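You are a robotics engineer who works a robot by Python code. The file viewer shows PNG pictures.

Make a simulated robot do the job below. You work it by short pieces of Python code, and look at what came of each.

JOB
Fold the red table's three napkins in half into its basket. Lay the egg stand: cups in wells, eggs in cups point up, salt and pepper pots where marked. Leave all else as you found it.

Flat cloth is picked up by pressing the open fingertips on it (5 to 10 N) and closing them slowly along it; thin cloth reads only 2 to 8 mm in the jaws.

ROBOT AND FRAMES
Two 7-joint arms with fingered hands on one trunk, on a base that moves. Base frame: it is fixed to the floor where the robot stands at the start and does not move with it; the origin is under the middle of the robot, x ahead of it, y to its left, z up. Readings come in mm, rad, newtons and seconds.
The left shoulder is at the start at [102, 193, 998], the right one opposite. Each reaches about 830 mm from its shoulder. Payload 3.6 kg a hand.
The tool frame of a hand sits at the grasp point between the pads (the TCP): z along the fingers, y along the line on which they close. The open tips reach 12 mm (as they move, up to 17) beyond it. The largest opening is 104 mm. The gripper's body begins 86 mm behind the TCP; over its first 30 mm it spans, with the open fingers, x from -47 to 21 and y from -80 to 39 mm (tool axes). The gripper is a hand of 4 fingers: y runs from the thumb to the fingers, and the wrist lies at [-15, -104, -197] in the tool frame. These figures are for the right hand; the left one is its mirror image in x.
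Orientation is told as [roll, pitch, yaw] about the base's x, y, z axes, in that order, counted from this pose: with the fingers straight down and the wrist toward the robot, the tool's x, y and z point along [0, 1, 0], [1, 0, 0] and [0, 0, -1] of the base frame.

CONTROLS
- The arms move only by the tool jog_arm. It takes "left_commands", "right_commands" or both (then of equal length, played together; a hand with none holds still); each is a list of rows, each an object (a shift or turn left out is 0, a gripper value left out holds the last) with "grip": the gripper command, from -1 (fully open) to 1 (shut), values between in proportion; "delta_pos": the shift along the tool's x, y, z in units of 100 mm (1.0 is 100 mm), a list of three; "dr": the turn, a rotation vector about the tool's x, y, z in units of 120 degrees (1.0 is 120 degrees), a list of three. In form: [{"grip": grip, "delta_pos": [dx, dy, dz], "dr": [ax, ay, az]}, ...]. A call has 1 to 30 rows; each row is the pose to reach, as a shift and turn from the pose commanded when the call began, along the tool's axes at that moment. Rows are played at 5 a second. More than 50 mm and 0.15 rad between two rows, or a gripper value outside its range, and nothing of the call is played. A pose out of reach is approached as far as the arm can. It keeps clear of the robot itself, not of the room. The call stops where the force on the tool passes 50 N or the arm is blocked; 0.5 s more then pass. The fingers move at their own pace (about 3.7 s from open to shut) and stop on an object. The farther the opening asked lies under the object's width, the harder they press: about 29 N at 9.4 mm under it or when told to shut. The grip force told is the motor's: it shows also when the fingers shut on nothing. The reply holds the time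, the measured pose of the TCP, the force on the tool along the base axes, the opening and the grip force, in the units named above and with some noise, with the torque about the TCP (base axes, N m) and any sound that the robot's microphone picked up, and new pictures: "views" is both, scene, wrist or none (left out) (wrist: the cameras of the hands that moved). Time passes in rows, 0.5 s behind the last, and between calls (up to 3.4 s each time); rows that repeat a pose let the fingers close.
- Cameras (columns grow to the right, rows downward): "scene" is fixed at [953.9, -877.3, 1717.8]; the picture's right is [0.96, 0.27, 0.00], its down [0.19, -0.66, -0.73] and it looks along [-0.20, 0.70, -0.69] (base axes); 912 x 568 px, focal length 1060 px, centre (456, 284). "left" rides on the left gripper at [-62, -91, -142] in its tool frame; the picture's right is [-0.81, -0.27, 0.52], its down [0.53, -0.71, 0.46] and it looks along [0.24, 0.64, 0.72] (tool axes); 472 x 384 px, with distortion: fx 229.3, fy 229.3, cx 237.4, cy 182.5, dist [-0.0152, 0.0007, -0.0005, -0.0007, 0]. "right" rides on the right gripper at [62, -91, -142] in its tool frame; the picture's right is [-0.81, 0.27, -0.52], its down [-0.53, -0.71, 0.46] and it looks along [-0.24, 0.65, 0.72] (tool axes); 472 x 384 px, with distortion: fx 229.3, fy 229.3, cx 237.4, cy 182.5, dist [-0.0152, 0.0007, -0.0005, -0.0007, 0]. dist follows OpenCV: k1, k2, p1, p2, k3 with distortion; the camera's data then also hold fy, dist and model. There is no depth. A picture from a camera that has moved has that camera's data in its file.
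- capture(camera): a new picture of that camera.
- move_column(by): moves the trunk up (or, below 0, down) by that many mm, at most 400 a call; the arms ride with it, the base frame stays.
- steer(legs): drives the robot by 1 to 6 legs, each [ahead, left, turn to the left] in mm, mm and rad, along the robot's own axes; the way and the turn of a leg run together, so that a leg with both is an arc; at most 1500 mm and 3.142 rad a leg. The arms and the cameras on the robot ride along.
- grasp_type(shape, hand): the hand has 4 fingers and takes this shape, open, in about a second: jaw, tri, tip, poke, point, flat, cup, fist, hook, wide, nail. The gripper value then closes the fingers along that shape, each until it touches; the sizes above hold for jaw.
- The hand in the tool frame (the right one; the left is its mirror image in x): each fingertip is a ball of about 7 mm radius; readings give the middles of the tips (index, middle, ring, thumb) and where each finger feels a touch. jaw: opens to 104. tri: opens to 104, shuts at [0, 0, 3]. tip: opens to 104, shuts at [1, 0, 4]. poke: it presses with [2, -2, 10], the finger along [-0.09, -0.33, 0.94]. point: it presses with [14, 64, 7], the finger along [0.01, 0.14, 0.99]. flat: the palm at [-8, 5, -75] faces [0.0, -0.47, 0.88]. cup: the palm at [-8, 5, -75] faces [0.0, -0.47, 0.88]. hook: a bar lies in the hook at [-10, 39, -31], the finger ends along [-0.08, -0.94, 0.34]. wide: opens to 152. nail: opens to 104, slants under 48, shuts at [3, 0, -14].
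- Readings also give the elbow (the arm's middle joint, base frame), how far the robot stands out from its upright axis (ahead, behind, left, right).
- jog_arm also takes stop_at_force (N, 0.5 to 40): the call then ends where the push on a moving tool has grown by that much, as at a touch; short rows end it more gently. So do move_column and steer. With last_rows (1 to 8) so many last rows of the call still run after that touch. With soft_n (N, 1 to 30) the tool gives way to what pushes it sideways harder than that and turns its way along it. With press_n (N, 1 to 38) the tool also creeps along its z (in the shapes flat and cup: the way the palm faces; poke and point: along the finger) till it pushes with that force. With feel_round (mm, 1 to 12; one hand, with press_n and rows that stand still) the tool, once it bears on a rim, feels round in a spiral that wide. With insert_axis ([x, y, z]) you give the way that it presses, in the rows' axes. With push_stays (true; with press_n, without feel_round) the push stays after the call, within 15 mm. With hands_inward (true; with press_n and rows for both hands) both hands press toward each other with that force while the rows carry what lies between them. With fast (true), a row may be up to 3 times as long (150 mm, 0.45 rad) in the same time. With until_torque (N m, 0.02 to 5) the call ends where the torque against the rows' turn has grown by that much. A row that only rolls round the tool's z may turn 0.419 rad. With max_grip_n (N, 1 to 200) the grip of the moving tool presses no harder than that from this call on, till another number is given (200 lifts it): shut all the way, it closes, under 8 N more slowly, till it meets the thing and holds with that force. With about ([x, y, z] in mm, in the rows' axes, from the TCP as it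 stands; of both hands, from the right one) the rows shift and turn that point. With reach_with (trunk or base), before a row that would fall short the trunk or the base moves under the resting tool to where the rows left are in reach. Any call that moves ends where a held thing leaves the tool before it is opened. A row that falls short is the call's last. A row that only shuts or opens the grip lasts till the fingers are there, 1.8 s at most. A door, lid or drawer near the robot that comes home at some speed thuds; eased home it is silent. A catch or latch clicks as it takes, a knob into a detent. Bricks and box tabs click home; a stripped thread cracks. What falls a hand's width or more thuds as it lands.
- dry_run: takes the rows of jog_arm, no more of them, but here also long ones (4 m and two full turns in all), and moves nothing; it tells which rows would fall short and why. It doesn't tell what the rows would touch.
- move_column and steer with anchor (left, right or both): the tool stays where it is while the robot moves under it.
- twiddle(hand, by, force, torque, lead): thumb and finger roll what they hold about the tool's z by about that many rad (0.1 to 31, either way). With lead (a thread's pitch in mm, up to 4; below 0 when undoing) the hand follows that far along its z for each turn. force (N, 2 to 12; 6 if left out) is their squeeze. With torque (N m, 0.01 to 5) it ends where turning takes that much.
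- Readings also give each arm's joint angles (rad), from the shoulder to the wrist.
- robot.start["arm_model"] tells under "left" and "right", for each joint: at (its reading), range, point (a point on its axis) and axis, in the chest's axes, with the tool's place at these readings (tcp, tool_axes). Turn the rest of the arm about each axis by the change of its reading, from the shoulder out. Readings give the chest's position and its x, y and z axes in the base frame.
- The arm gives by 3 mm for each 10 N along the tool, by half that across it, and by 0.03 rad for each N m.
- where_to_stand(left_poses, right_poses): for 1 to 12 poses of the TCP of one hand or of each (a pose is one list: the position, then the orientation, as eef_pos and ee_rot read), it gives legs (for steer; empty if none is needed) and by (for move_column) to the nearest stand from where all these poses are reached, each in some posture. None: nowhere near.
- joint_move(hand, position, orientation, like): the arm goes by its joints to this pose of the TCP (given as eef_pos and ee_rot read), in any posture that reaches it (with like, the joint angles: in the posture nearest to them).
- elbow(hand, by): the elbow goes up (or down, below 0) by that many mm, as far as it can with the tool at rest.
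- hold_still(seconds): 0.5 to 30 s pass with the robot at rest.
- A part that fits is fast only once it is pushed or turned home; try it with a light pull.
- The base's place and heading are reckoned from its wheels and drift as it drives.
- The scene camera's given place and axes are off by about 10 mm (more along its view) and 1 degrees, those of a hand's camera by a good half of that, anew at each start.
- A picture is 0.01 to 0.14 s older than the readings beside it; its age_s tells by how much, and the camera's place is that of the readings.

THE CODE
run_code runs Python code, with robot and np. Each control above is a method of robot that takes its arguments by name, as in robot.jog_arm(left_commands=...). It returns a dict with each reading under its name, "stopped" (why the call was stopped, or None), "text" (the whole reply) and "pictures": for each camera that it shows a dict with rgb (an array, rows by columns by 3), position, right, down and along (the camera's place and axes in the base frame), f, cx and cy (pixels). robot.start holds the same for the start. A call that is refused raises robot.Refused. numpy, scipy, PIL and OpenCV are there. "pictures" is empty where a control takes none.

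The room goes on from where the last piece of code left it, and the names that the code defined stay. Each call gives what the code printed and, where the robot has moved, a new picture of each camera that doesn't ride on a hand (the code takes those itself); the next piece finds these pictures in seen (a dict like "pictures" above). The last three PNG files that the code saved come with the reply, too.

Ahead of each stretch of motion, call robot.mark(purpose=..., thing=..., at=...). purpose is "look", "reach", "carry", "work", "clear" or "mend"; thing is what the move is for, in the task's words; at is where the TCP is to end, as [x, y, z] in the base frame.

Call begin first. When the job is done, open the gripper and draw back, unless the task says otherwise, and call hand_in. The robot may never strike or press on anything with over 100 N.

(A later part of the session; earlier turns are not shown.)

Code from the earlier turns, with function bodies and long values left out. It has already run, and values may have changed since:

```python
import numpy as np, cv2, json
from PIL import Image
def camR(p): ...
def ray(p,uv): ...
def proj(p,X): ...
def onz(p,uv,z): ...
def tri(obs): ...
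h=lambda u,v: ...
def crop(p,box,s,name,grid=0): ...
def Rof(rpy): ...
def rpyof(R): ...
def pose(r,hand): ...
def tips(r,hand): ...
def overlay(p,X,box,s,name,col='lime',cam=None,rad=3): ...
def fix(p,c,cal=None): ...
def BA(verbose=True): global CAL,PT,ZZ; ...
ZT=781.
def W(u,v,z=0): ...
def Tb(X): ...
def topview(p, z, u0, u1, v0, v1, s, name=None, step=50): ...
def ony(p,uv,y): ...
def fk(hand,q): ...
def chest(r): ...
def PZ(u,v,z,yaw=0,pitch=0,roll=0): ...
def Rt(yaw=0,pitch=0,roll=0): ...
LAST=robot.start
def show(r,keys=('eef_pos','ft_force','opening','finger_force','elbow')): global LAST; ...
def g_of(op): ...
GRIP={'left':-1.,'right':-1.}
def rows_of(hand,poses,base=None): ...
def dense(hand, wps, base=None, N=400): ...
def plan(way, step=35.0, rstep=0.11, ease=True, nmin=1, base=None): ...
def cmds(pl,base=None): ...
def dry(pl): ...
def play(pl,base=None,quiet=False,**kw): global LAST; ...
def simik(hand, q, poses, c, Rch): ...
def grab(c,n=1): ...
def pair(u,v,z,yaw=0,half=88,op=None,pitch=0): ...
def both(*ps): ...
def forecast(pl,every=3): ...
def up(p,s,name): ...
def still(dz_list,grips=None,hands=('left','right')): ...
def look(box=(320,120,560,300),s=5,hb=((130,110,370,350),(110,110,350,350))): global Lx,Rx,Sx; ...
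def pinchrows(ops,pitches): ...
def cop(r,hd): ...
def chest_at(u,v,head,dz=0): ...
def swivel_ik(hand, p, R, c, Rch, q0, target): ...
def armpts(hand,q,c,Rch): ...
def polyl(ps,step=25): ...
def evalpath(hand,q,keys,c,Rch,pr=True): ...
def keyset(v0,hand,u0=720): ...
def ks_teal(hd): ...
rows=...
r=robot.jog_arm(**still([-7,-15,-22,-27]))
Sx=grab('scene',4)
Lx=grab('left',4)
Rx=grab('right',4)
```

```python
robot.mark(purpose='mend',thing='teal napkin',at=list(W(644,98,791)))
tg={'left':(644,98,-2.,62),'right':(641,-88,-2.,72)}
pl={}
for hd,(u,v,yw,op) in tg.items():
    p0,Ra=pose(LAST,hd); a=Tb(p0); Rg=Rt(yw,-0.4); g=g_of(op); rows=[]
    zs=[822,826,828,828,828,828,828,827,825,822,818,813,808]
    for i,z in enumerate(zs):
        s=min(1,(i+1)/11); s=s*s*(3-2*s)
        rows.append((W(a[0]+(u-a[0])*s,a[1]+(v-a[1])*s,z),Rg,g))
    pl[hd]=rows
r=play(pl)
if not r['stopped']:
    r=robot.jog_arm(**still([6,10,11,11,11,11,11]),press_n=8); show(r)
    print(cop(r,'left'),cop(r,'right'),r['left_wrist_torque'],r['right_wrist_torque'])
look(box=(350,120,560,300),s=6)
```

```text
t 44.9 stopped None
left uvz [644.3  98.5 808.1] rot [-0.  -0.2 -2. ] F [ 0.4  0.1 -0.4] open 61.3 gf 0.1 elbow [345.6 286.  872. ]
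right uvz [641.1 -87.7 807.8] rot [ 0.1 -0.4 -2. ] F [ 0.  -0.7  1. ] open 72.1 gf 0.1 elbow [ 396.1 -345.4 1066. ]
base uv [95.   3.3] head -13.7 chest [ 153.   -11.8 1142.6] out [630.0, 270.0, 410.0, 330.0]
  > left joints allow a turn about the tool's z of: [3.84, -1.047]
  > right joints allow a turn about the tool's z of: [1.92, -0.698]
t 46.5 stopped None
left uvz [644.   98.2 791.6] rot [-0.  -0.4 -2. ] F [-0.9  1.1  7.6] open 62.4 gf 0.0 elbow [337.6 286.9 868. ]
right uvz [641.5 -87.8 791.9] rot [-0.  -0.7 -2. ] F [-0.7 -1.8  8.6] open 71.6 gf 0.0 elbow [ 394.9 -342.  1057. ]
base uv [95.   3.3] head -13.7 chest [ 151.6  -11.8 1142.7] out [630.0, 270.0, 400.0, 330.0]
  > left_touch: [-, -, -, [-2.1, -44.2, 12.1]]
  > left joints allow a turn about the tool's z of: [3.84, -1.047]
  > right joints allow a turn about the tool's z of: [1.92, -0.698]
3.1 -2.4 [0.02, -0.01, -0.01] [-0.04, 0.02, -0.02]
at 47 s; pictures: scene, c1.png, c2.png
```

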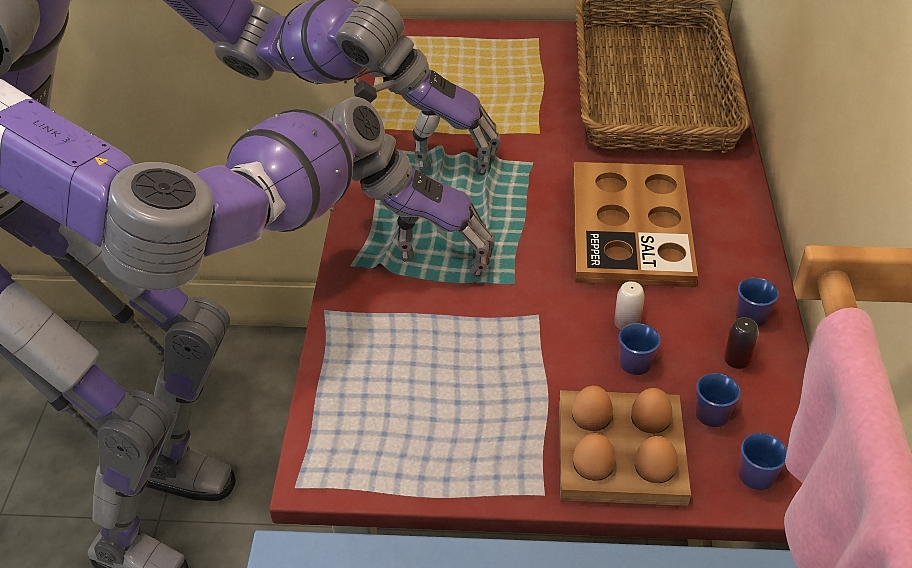

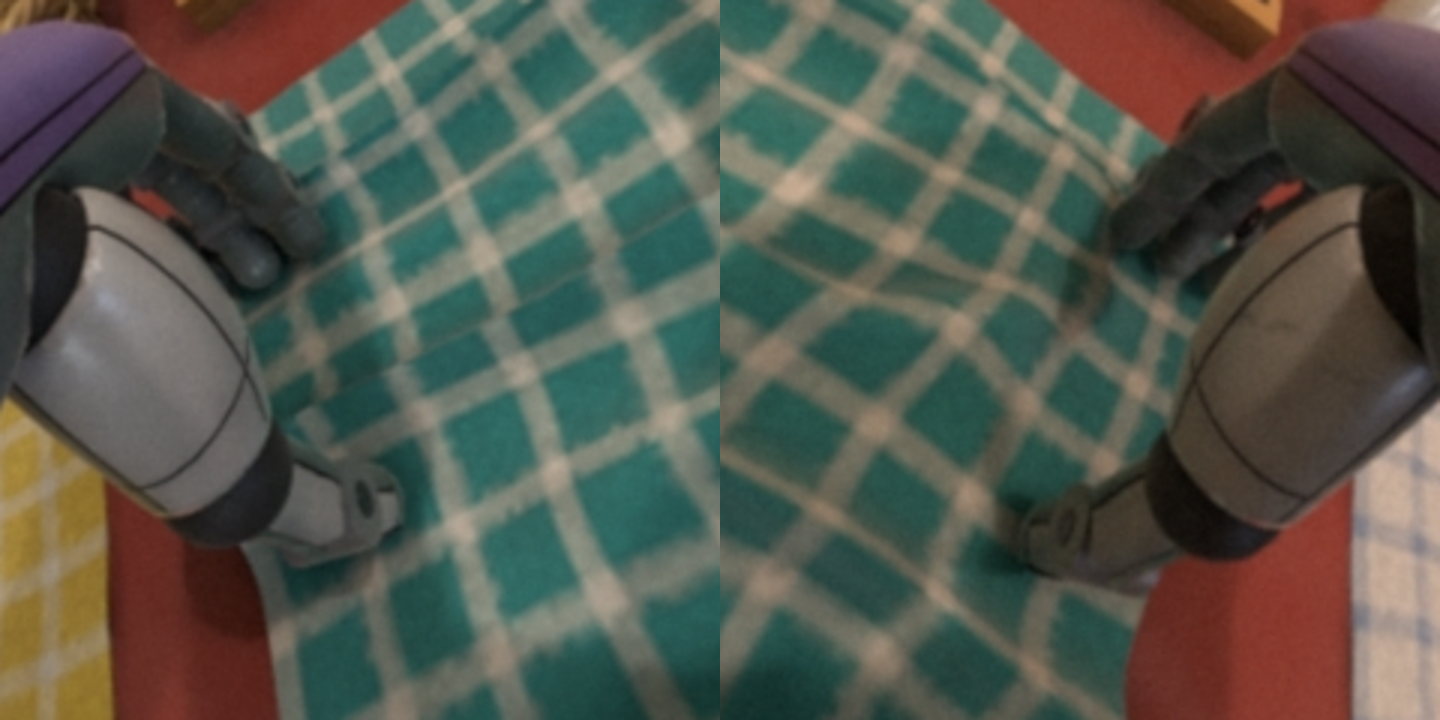

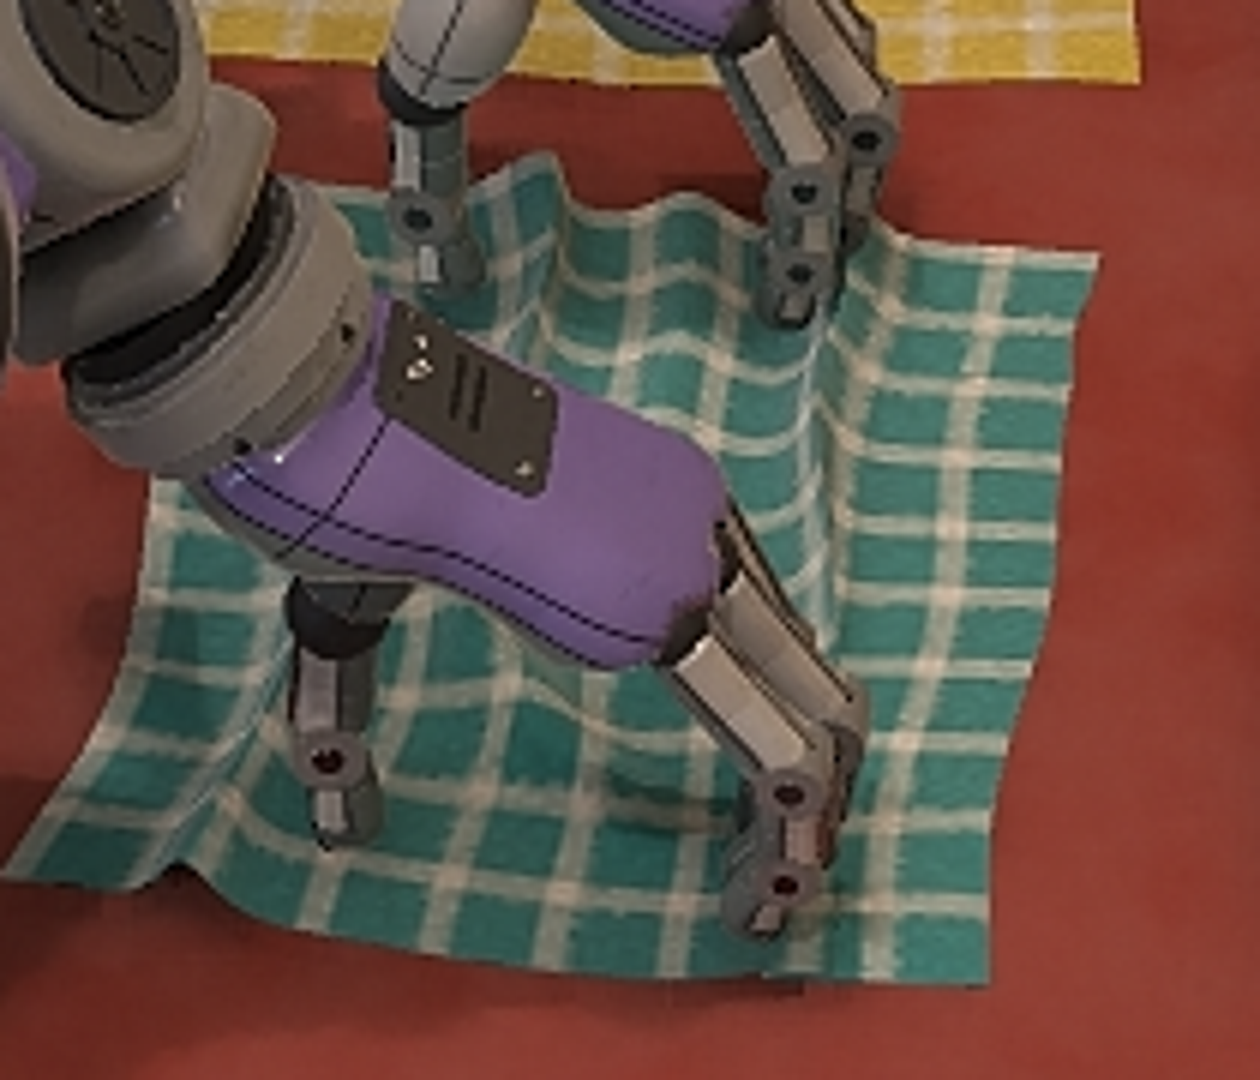

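```python
robot.mark(purpose='work',thing='teal napkin',at=list(W(644,98,792)))
rows=[dict(grip=1.,delta_pos=[0,0,0],dr=[min(i,8)*.04/120,0,0]) for i in range(20)]
r=robot.jog_arm(left_commands=rows,right_commands=rows,press_n=8,max_grip_n=7); GRIP.update(left=1.,right=1.); show(r)
print(cop(r,'left'),cop(r,'right'),r['left_fingertips'],r['right_fingertips'],r.get('left_mean force'),r.get('right_mean force'))
look(box=(350,120,560,300),s=6)
```

```text
t 50.9 stopped stopped in row 10 (right hand): the held thing left the tool; the commanded pose is now the measured one
left uvz [646.6  97.5 791.4] rot [-0.2 -1.  -2.1] F [-0.1 -0.4  2. ] open 9.7 gf 7.0 elbow [337.3 286.  868. ]
right uvz [640.9 -86.7 792.2] rot [ 0.3 -0.1 -2. ] F [ 1.5 -0.7  3.2] open 13.5 gf 0.0 elbow [ 394.9 -342.  1058. ]
base uv [95.   3.3] head -13.7 chest [ 152.6  -11.9 1142.6] out [600.0, 270.0, 400.0, 330.0]
  > left joints allow a turn about the tool's z of: [3.84, -1.047]
  > right joints allow a turn about the tool's z of: [1.92, -0.698]
  > stopped in row 10 (right hand): the held thing left the tool; the commanded pose is now the measured one
-6.7 -18.1 [[-5.5, 5.2, 2.5], [10.9, 7.5, 3.5], [28.4, 5.1, -0.7], [-0.2, -10.9, 0.9]] [[5.8, 8.0, 4.0], [-11.0, 10.2, 4.5], [-27.0, 4.8, 0.3], [0.4, -22.0, 2.5]] None None
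at 52 s; pictures: scene, c1.png, c2.png
```

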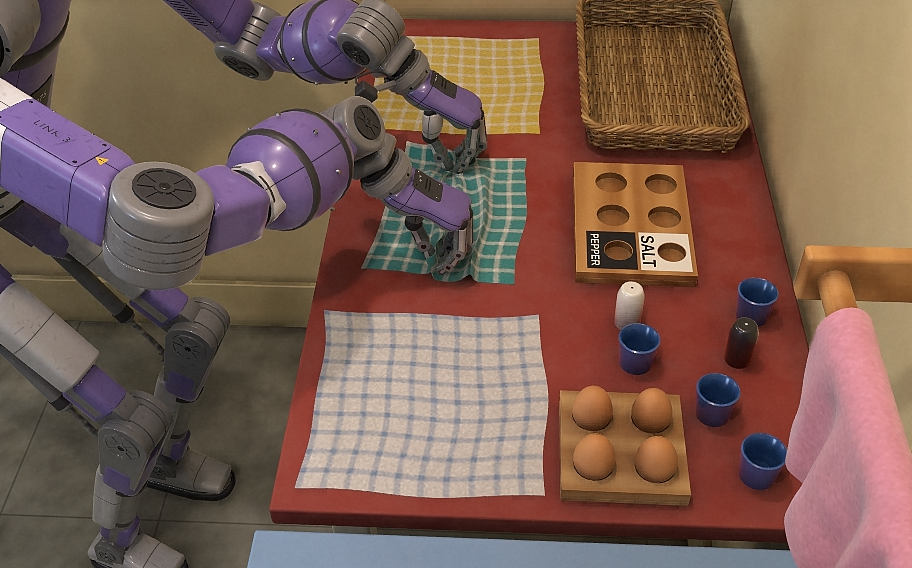

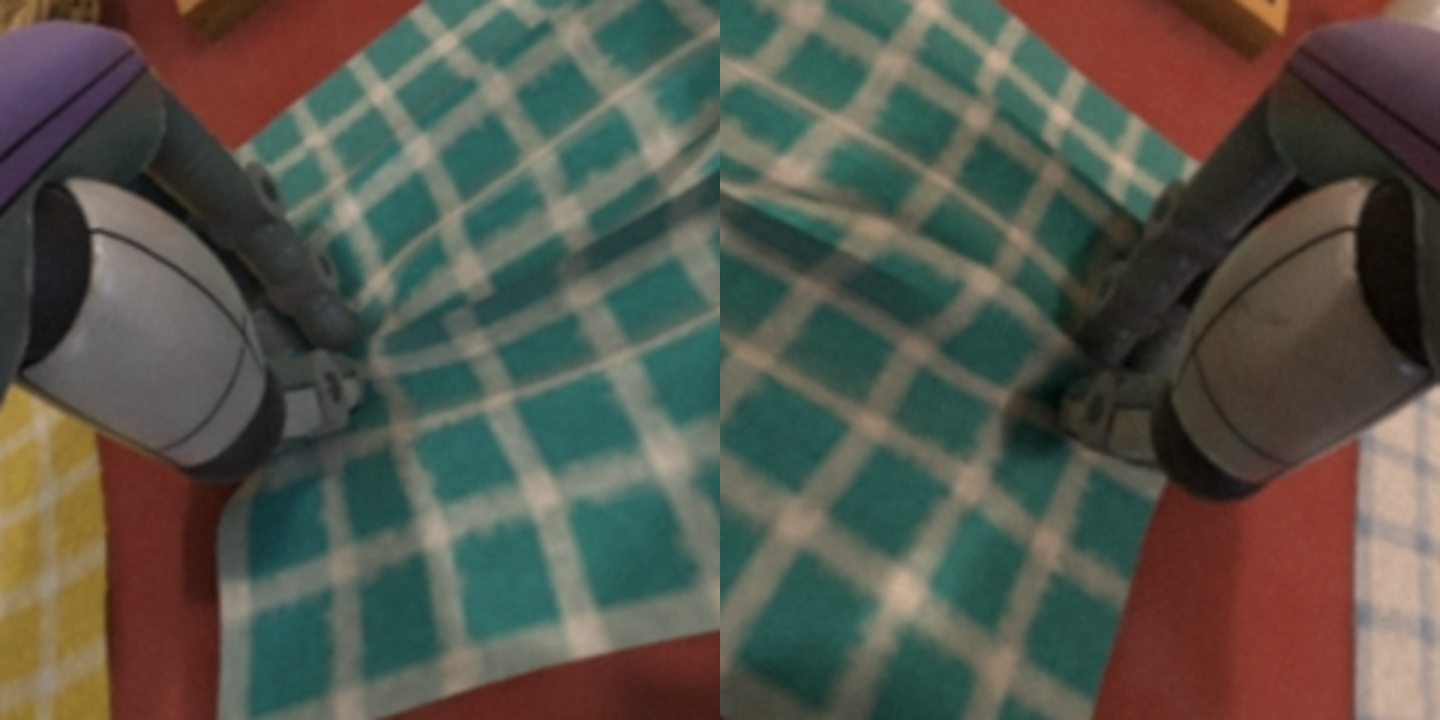

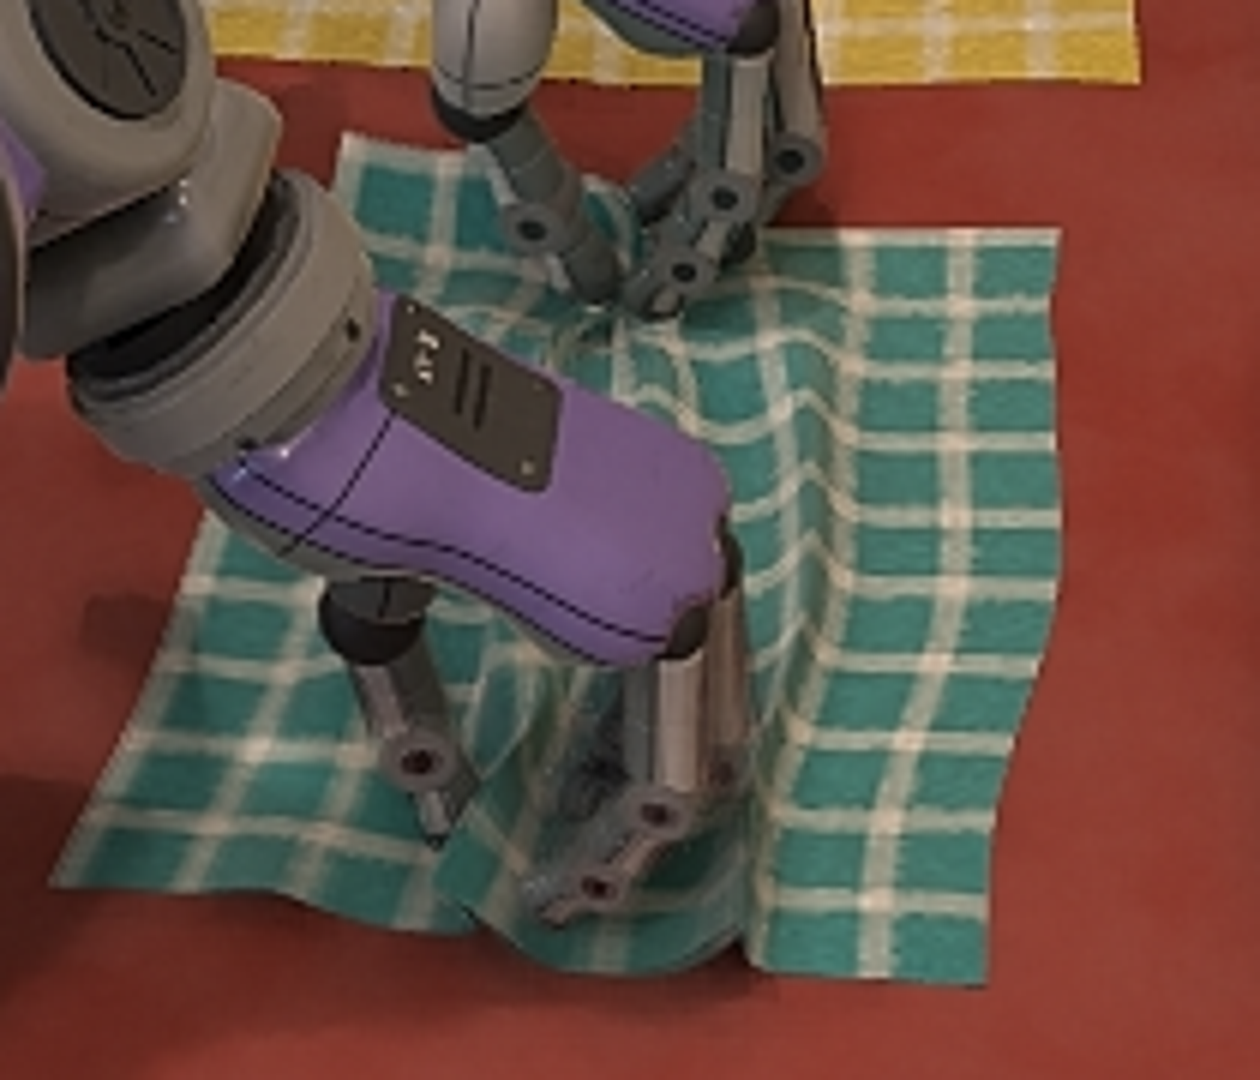

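```python
r=robot.hold_still(seconds=0.5); show(r); print(r['left_fingertips'],r['right_fingertips'])
look(box=(350,120,560,300),s=6,hb=((150,130,330,310),(150,130,330,310)))
a=crop(Lx,(170,160,320,290),6,None);b=crop(Rx,(170,160,320,290),6,None);im=Image.new('RGB',(1800,780));im.paste(a,(0,0));im.paste(b,(900,0));im.save('c1.png')
topview(fix(Sx,'scene'),ZT+2,500,780,-150,170,4,'c3.png',step=20)
```

```text
t 52.5 stopped None
left uvz [647.   97.4 792. ] rot [-0.2 -1.1 -2.1] F [ 1.7 -0.7  3. ] open 4.9 gf 6.9 elbow [337.3 286.  868. ]
right uvz [640.4 -86.4 792.6] rot [ 0.2 -0.2 -1.9] F [-0.7 -0.2  5.1] open 0.0 gf 6.7 elbow [ 394.9 -342.  1058. ]
base uv [95.   3.3] head -13.7 chest [ 152.4  -11.8 1142.7] out [600.0, 270.0, 400.0, 330.0]
[[-5.7, 3.7, 3.8], [10.4, 3.7, 4.0], [27.5, 1.0, -0.5], [0.1, -9.6, 2.1]] [[6.4, 0.3, 3.4], [-11.3, 2.5, 4.6], [-27.0, -0.7, 0.1], [-0.6, -14.0, 3.0]]
at 53 s; pictures: scene, c2.png, c1.png, c3.png
```

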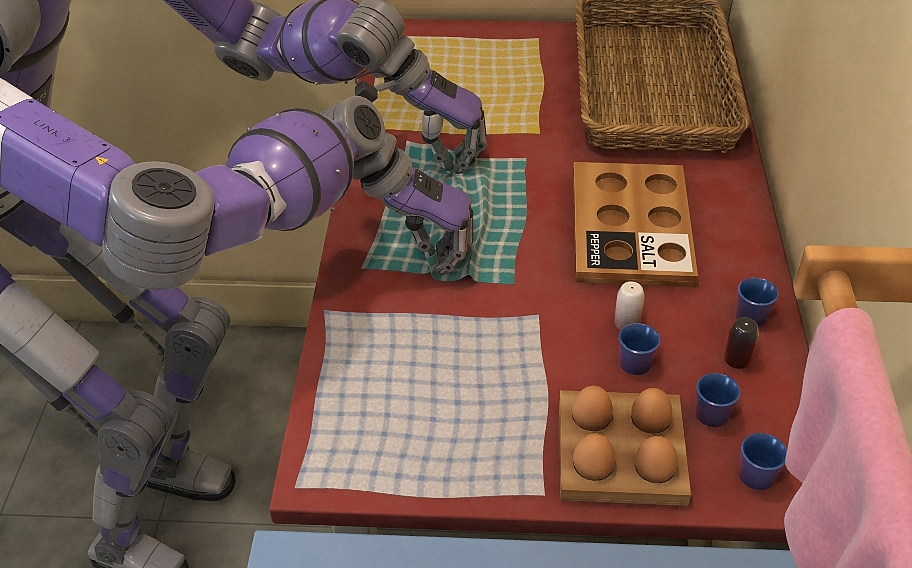

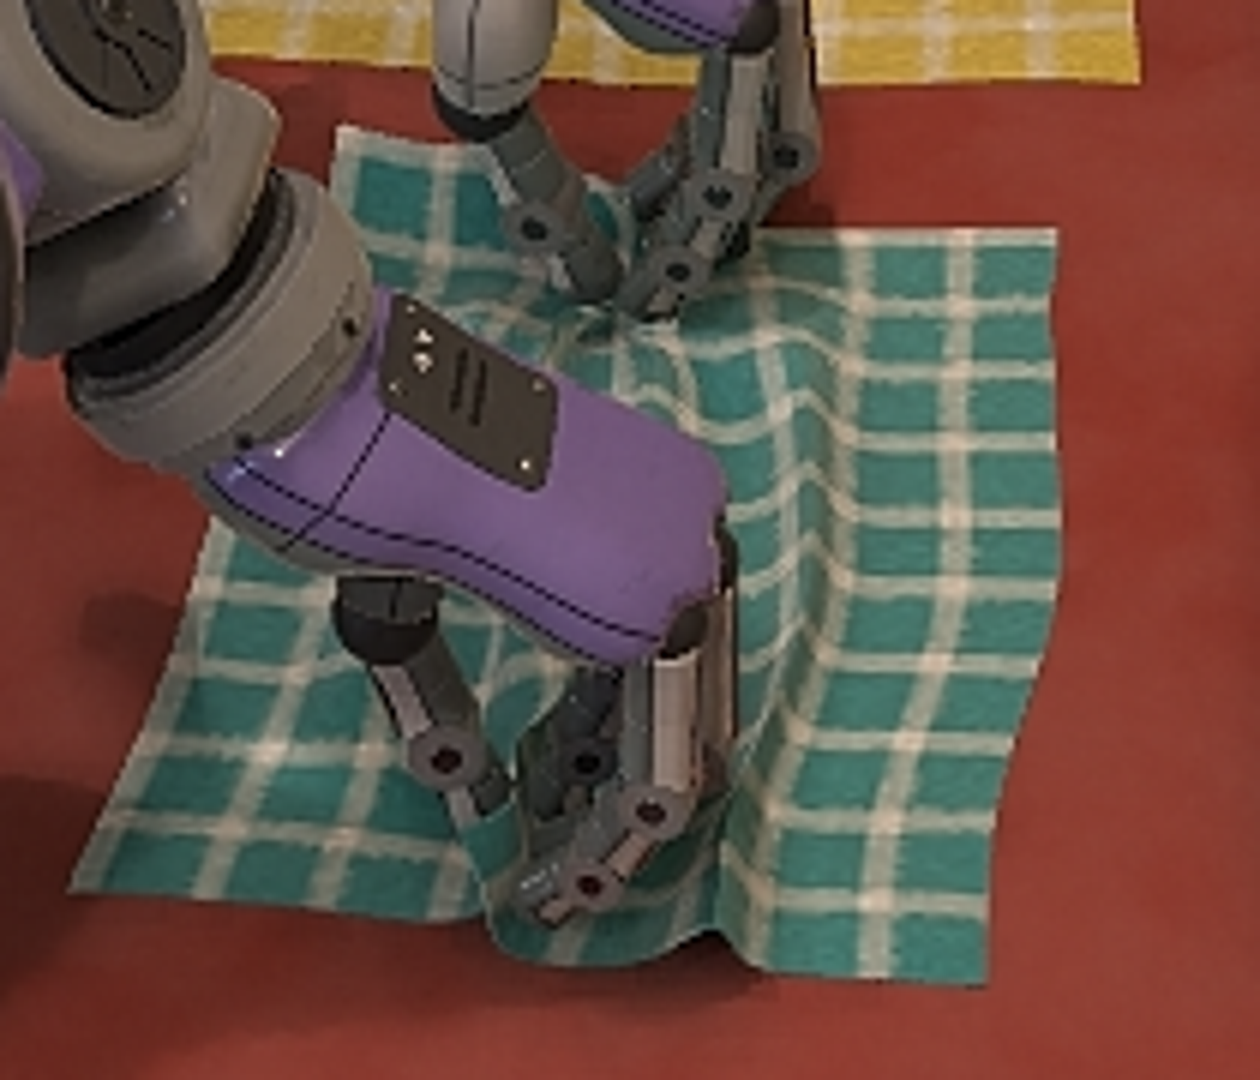

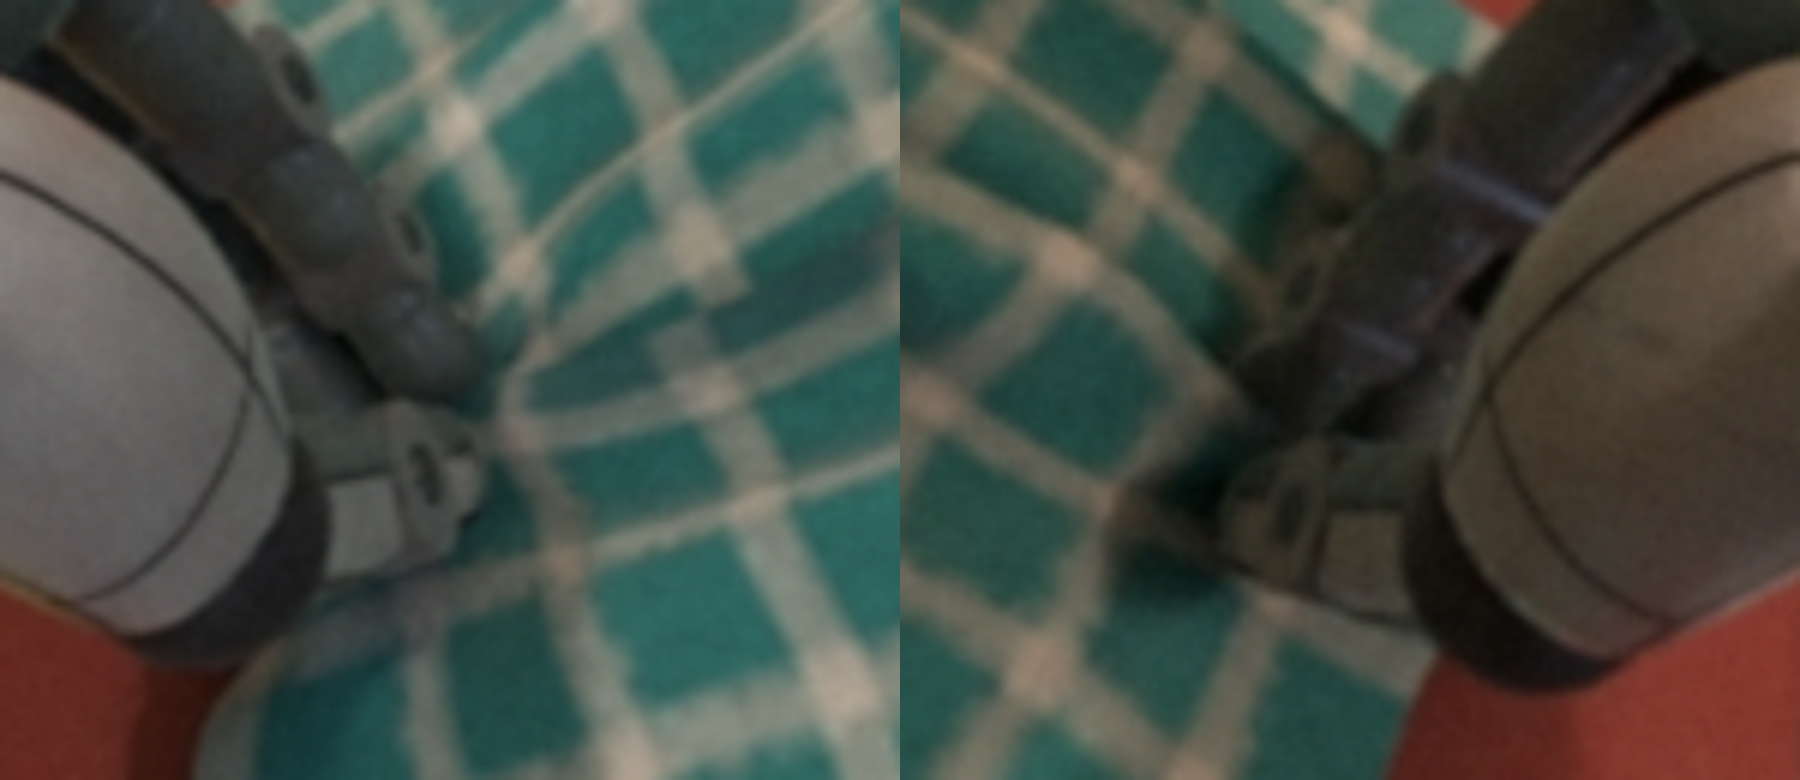

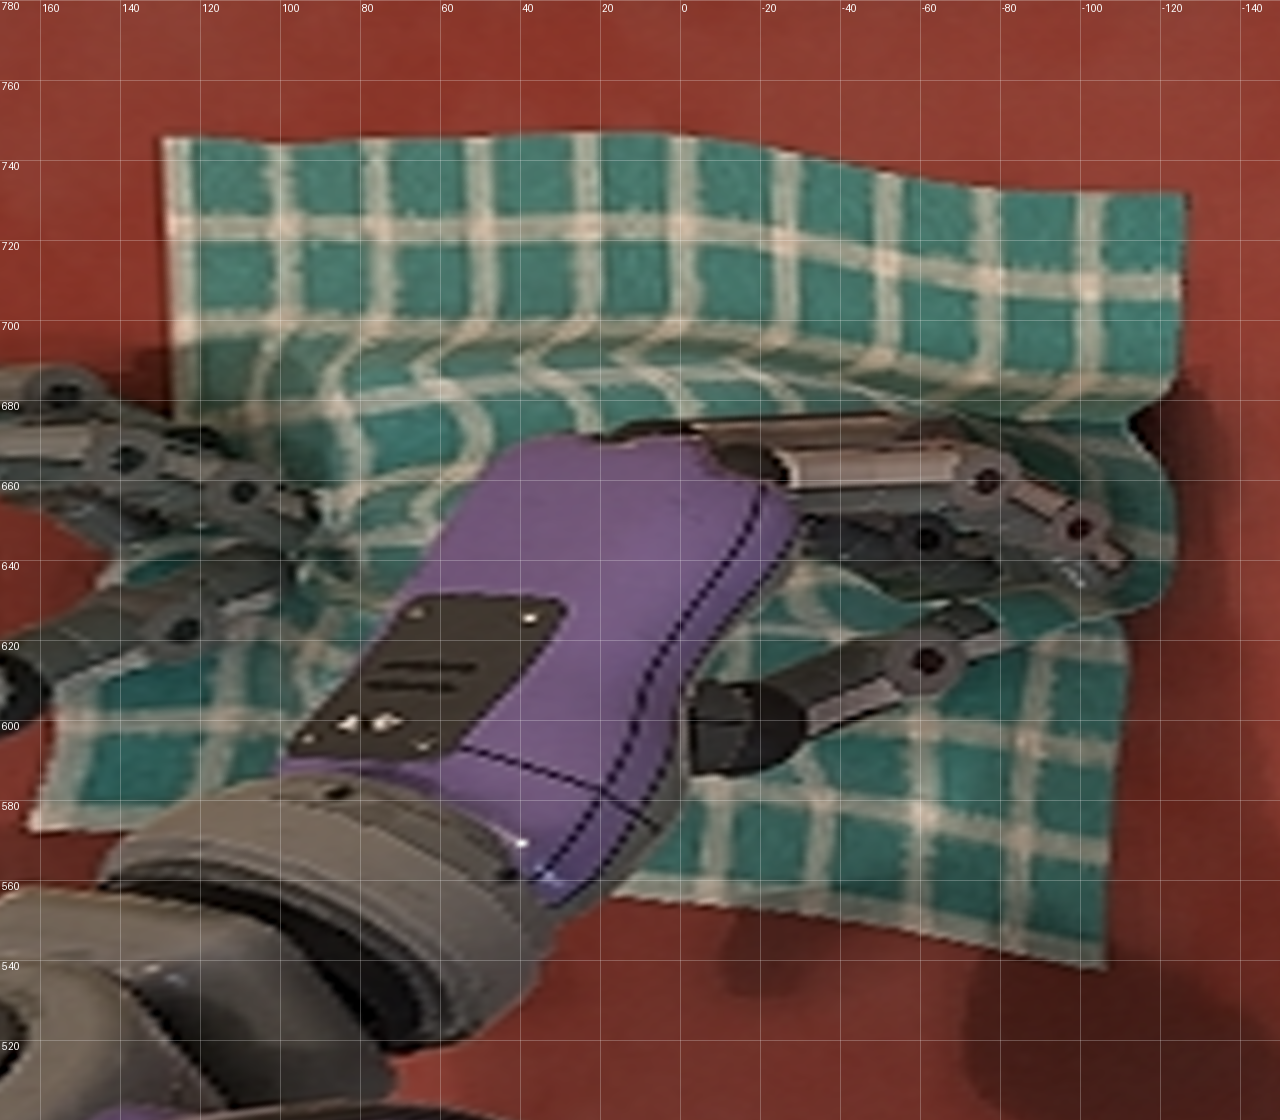

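```python
robot.mark(purpose='carry',thing='teal napkin',at=list(W(647,97,852)))
r=robot.jog_arm(**still([-5,-12,-21,-31,-42,-52,-60])); show(r)
print(r['left_fingertips'],r['right_fingertips'])
look(box=(350,80,560,300),s=6)
```

```text
t 54.3 stopped None
left uvz [645.   98.3 850.7] rot [-0.2 -0.9 -2. ] F [ 0.2 -0.  -0.4] open 3.8 gf 6.9 elbow [366.  281.1 881. ]
right uvz [640.3 -87.  851.4] rot [ 0.2 -0.2 -2. ] F [-0.1 -0.3  0.5] open 0.0 gf 6.8 elbow [ 397.9 -350.9 1090. ]
base uv [95.   3.3] head -13.7 chest [ 152.9  -11.7 1142.6] out [600.0, 270.0, 410.0, 330.0]
  > left joints allow a turn about the tool's z of: [3.84, -0.524]
  > right joints allow a turn about the tool's z of: [1.92, -0.698]
[[-4.6, 3.9, 4.6], [10.8, 4.1, 3.8], [28.0, 0.8, -0.4], [0.1, -9.6, 2.1]] [[5.6, -1.4, 3.0], [-10.7, 1.0, 3.5], [-27.0, -0.7, 0.1], [-0.6, -14.0, 3.0]]
at 55 s; pictures: scene, c1.png, c2.png
```

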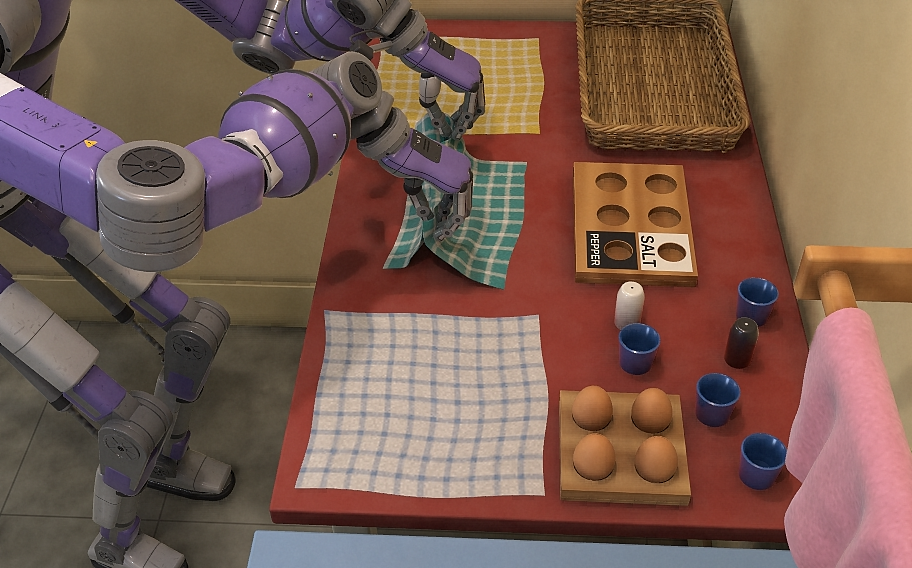

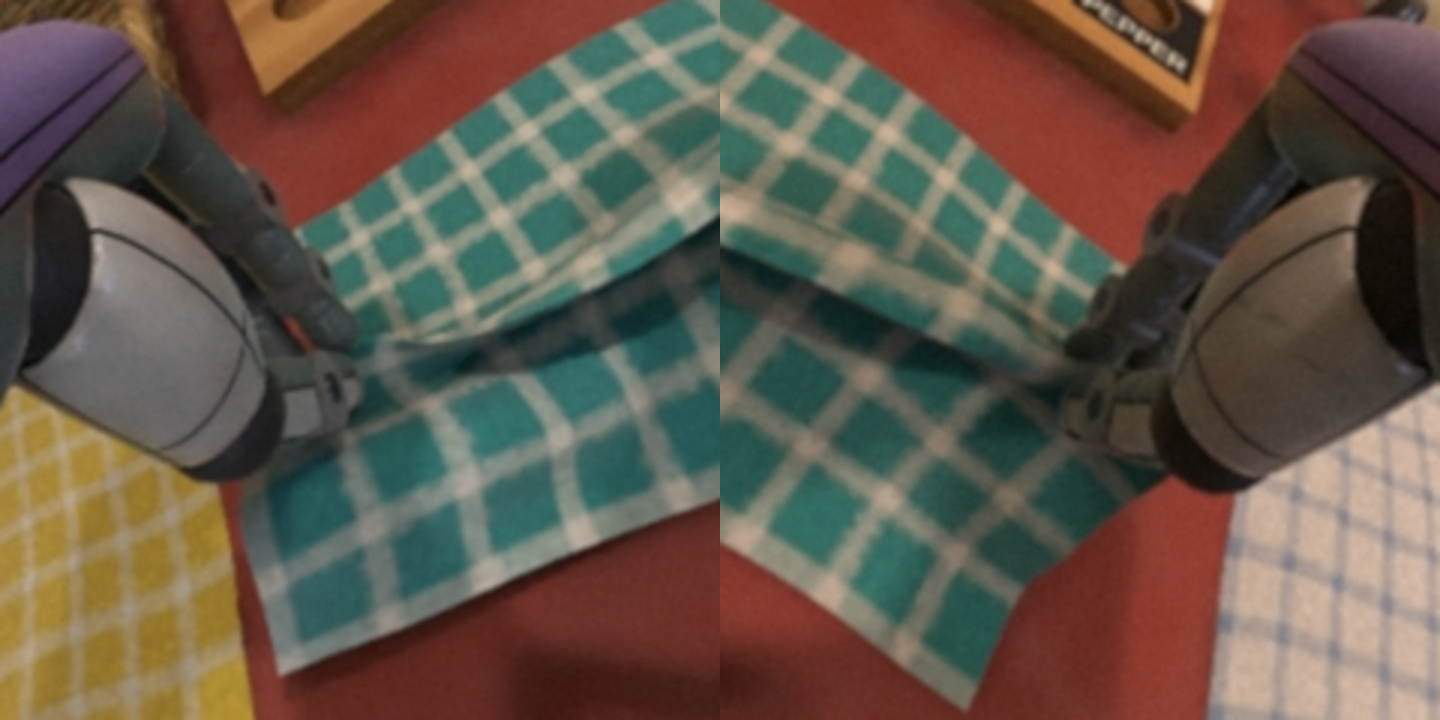

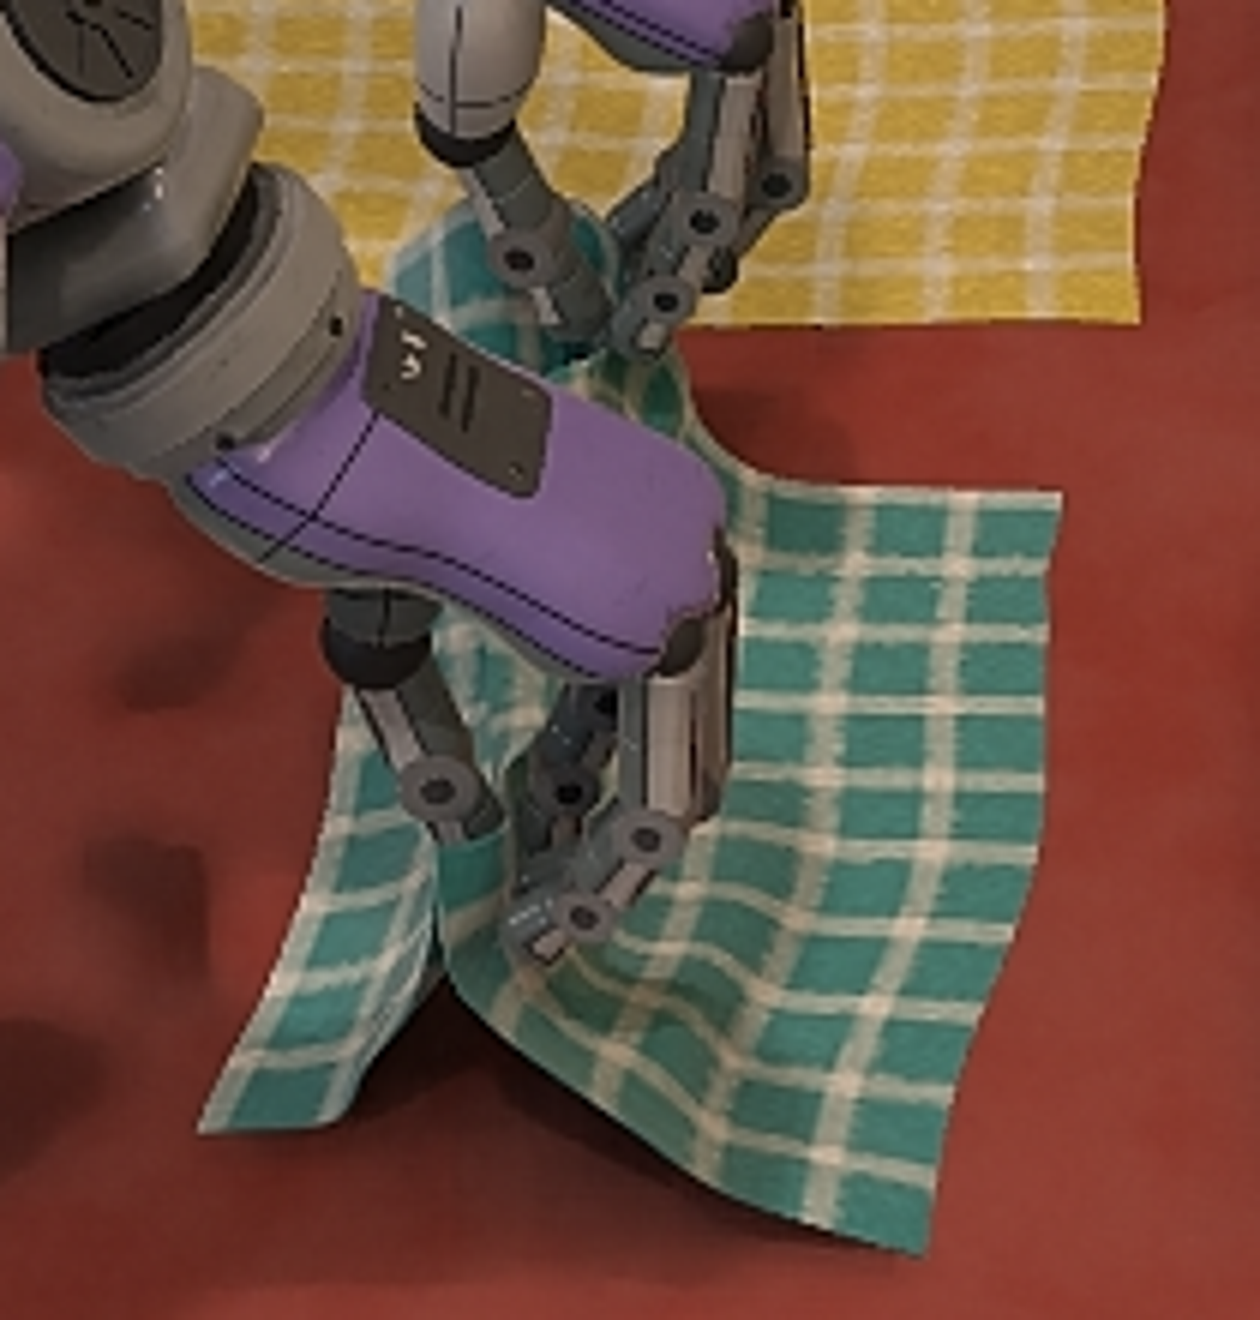

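```python
Sx=grab('scene',6);Lx=grab('left',6);Rx=grab('right',6)
def enh(im,g=0.75):
    a=np.asarray(im).astype(float)/255; return Image.fromarray((a**g*255).astype(np.uint8))
enh(crop(Lx,(190,40,472,370),4,None)).save('c1.png')
enh(crop(Rx,(0,40,290,370),4,None)).save('c2.png')
enh(crop(Sx,(375,95,540,295),7,None)).save('c3.png')
```

```text
at 55 s; pictures: c1.png, c2.png, c3.png
```

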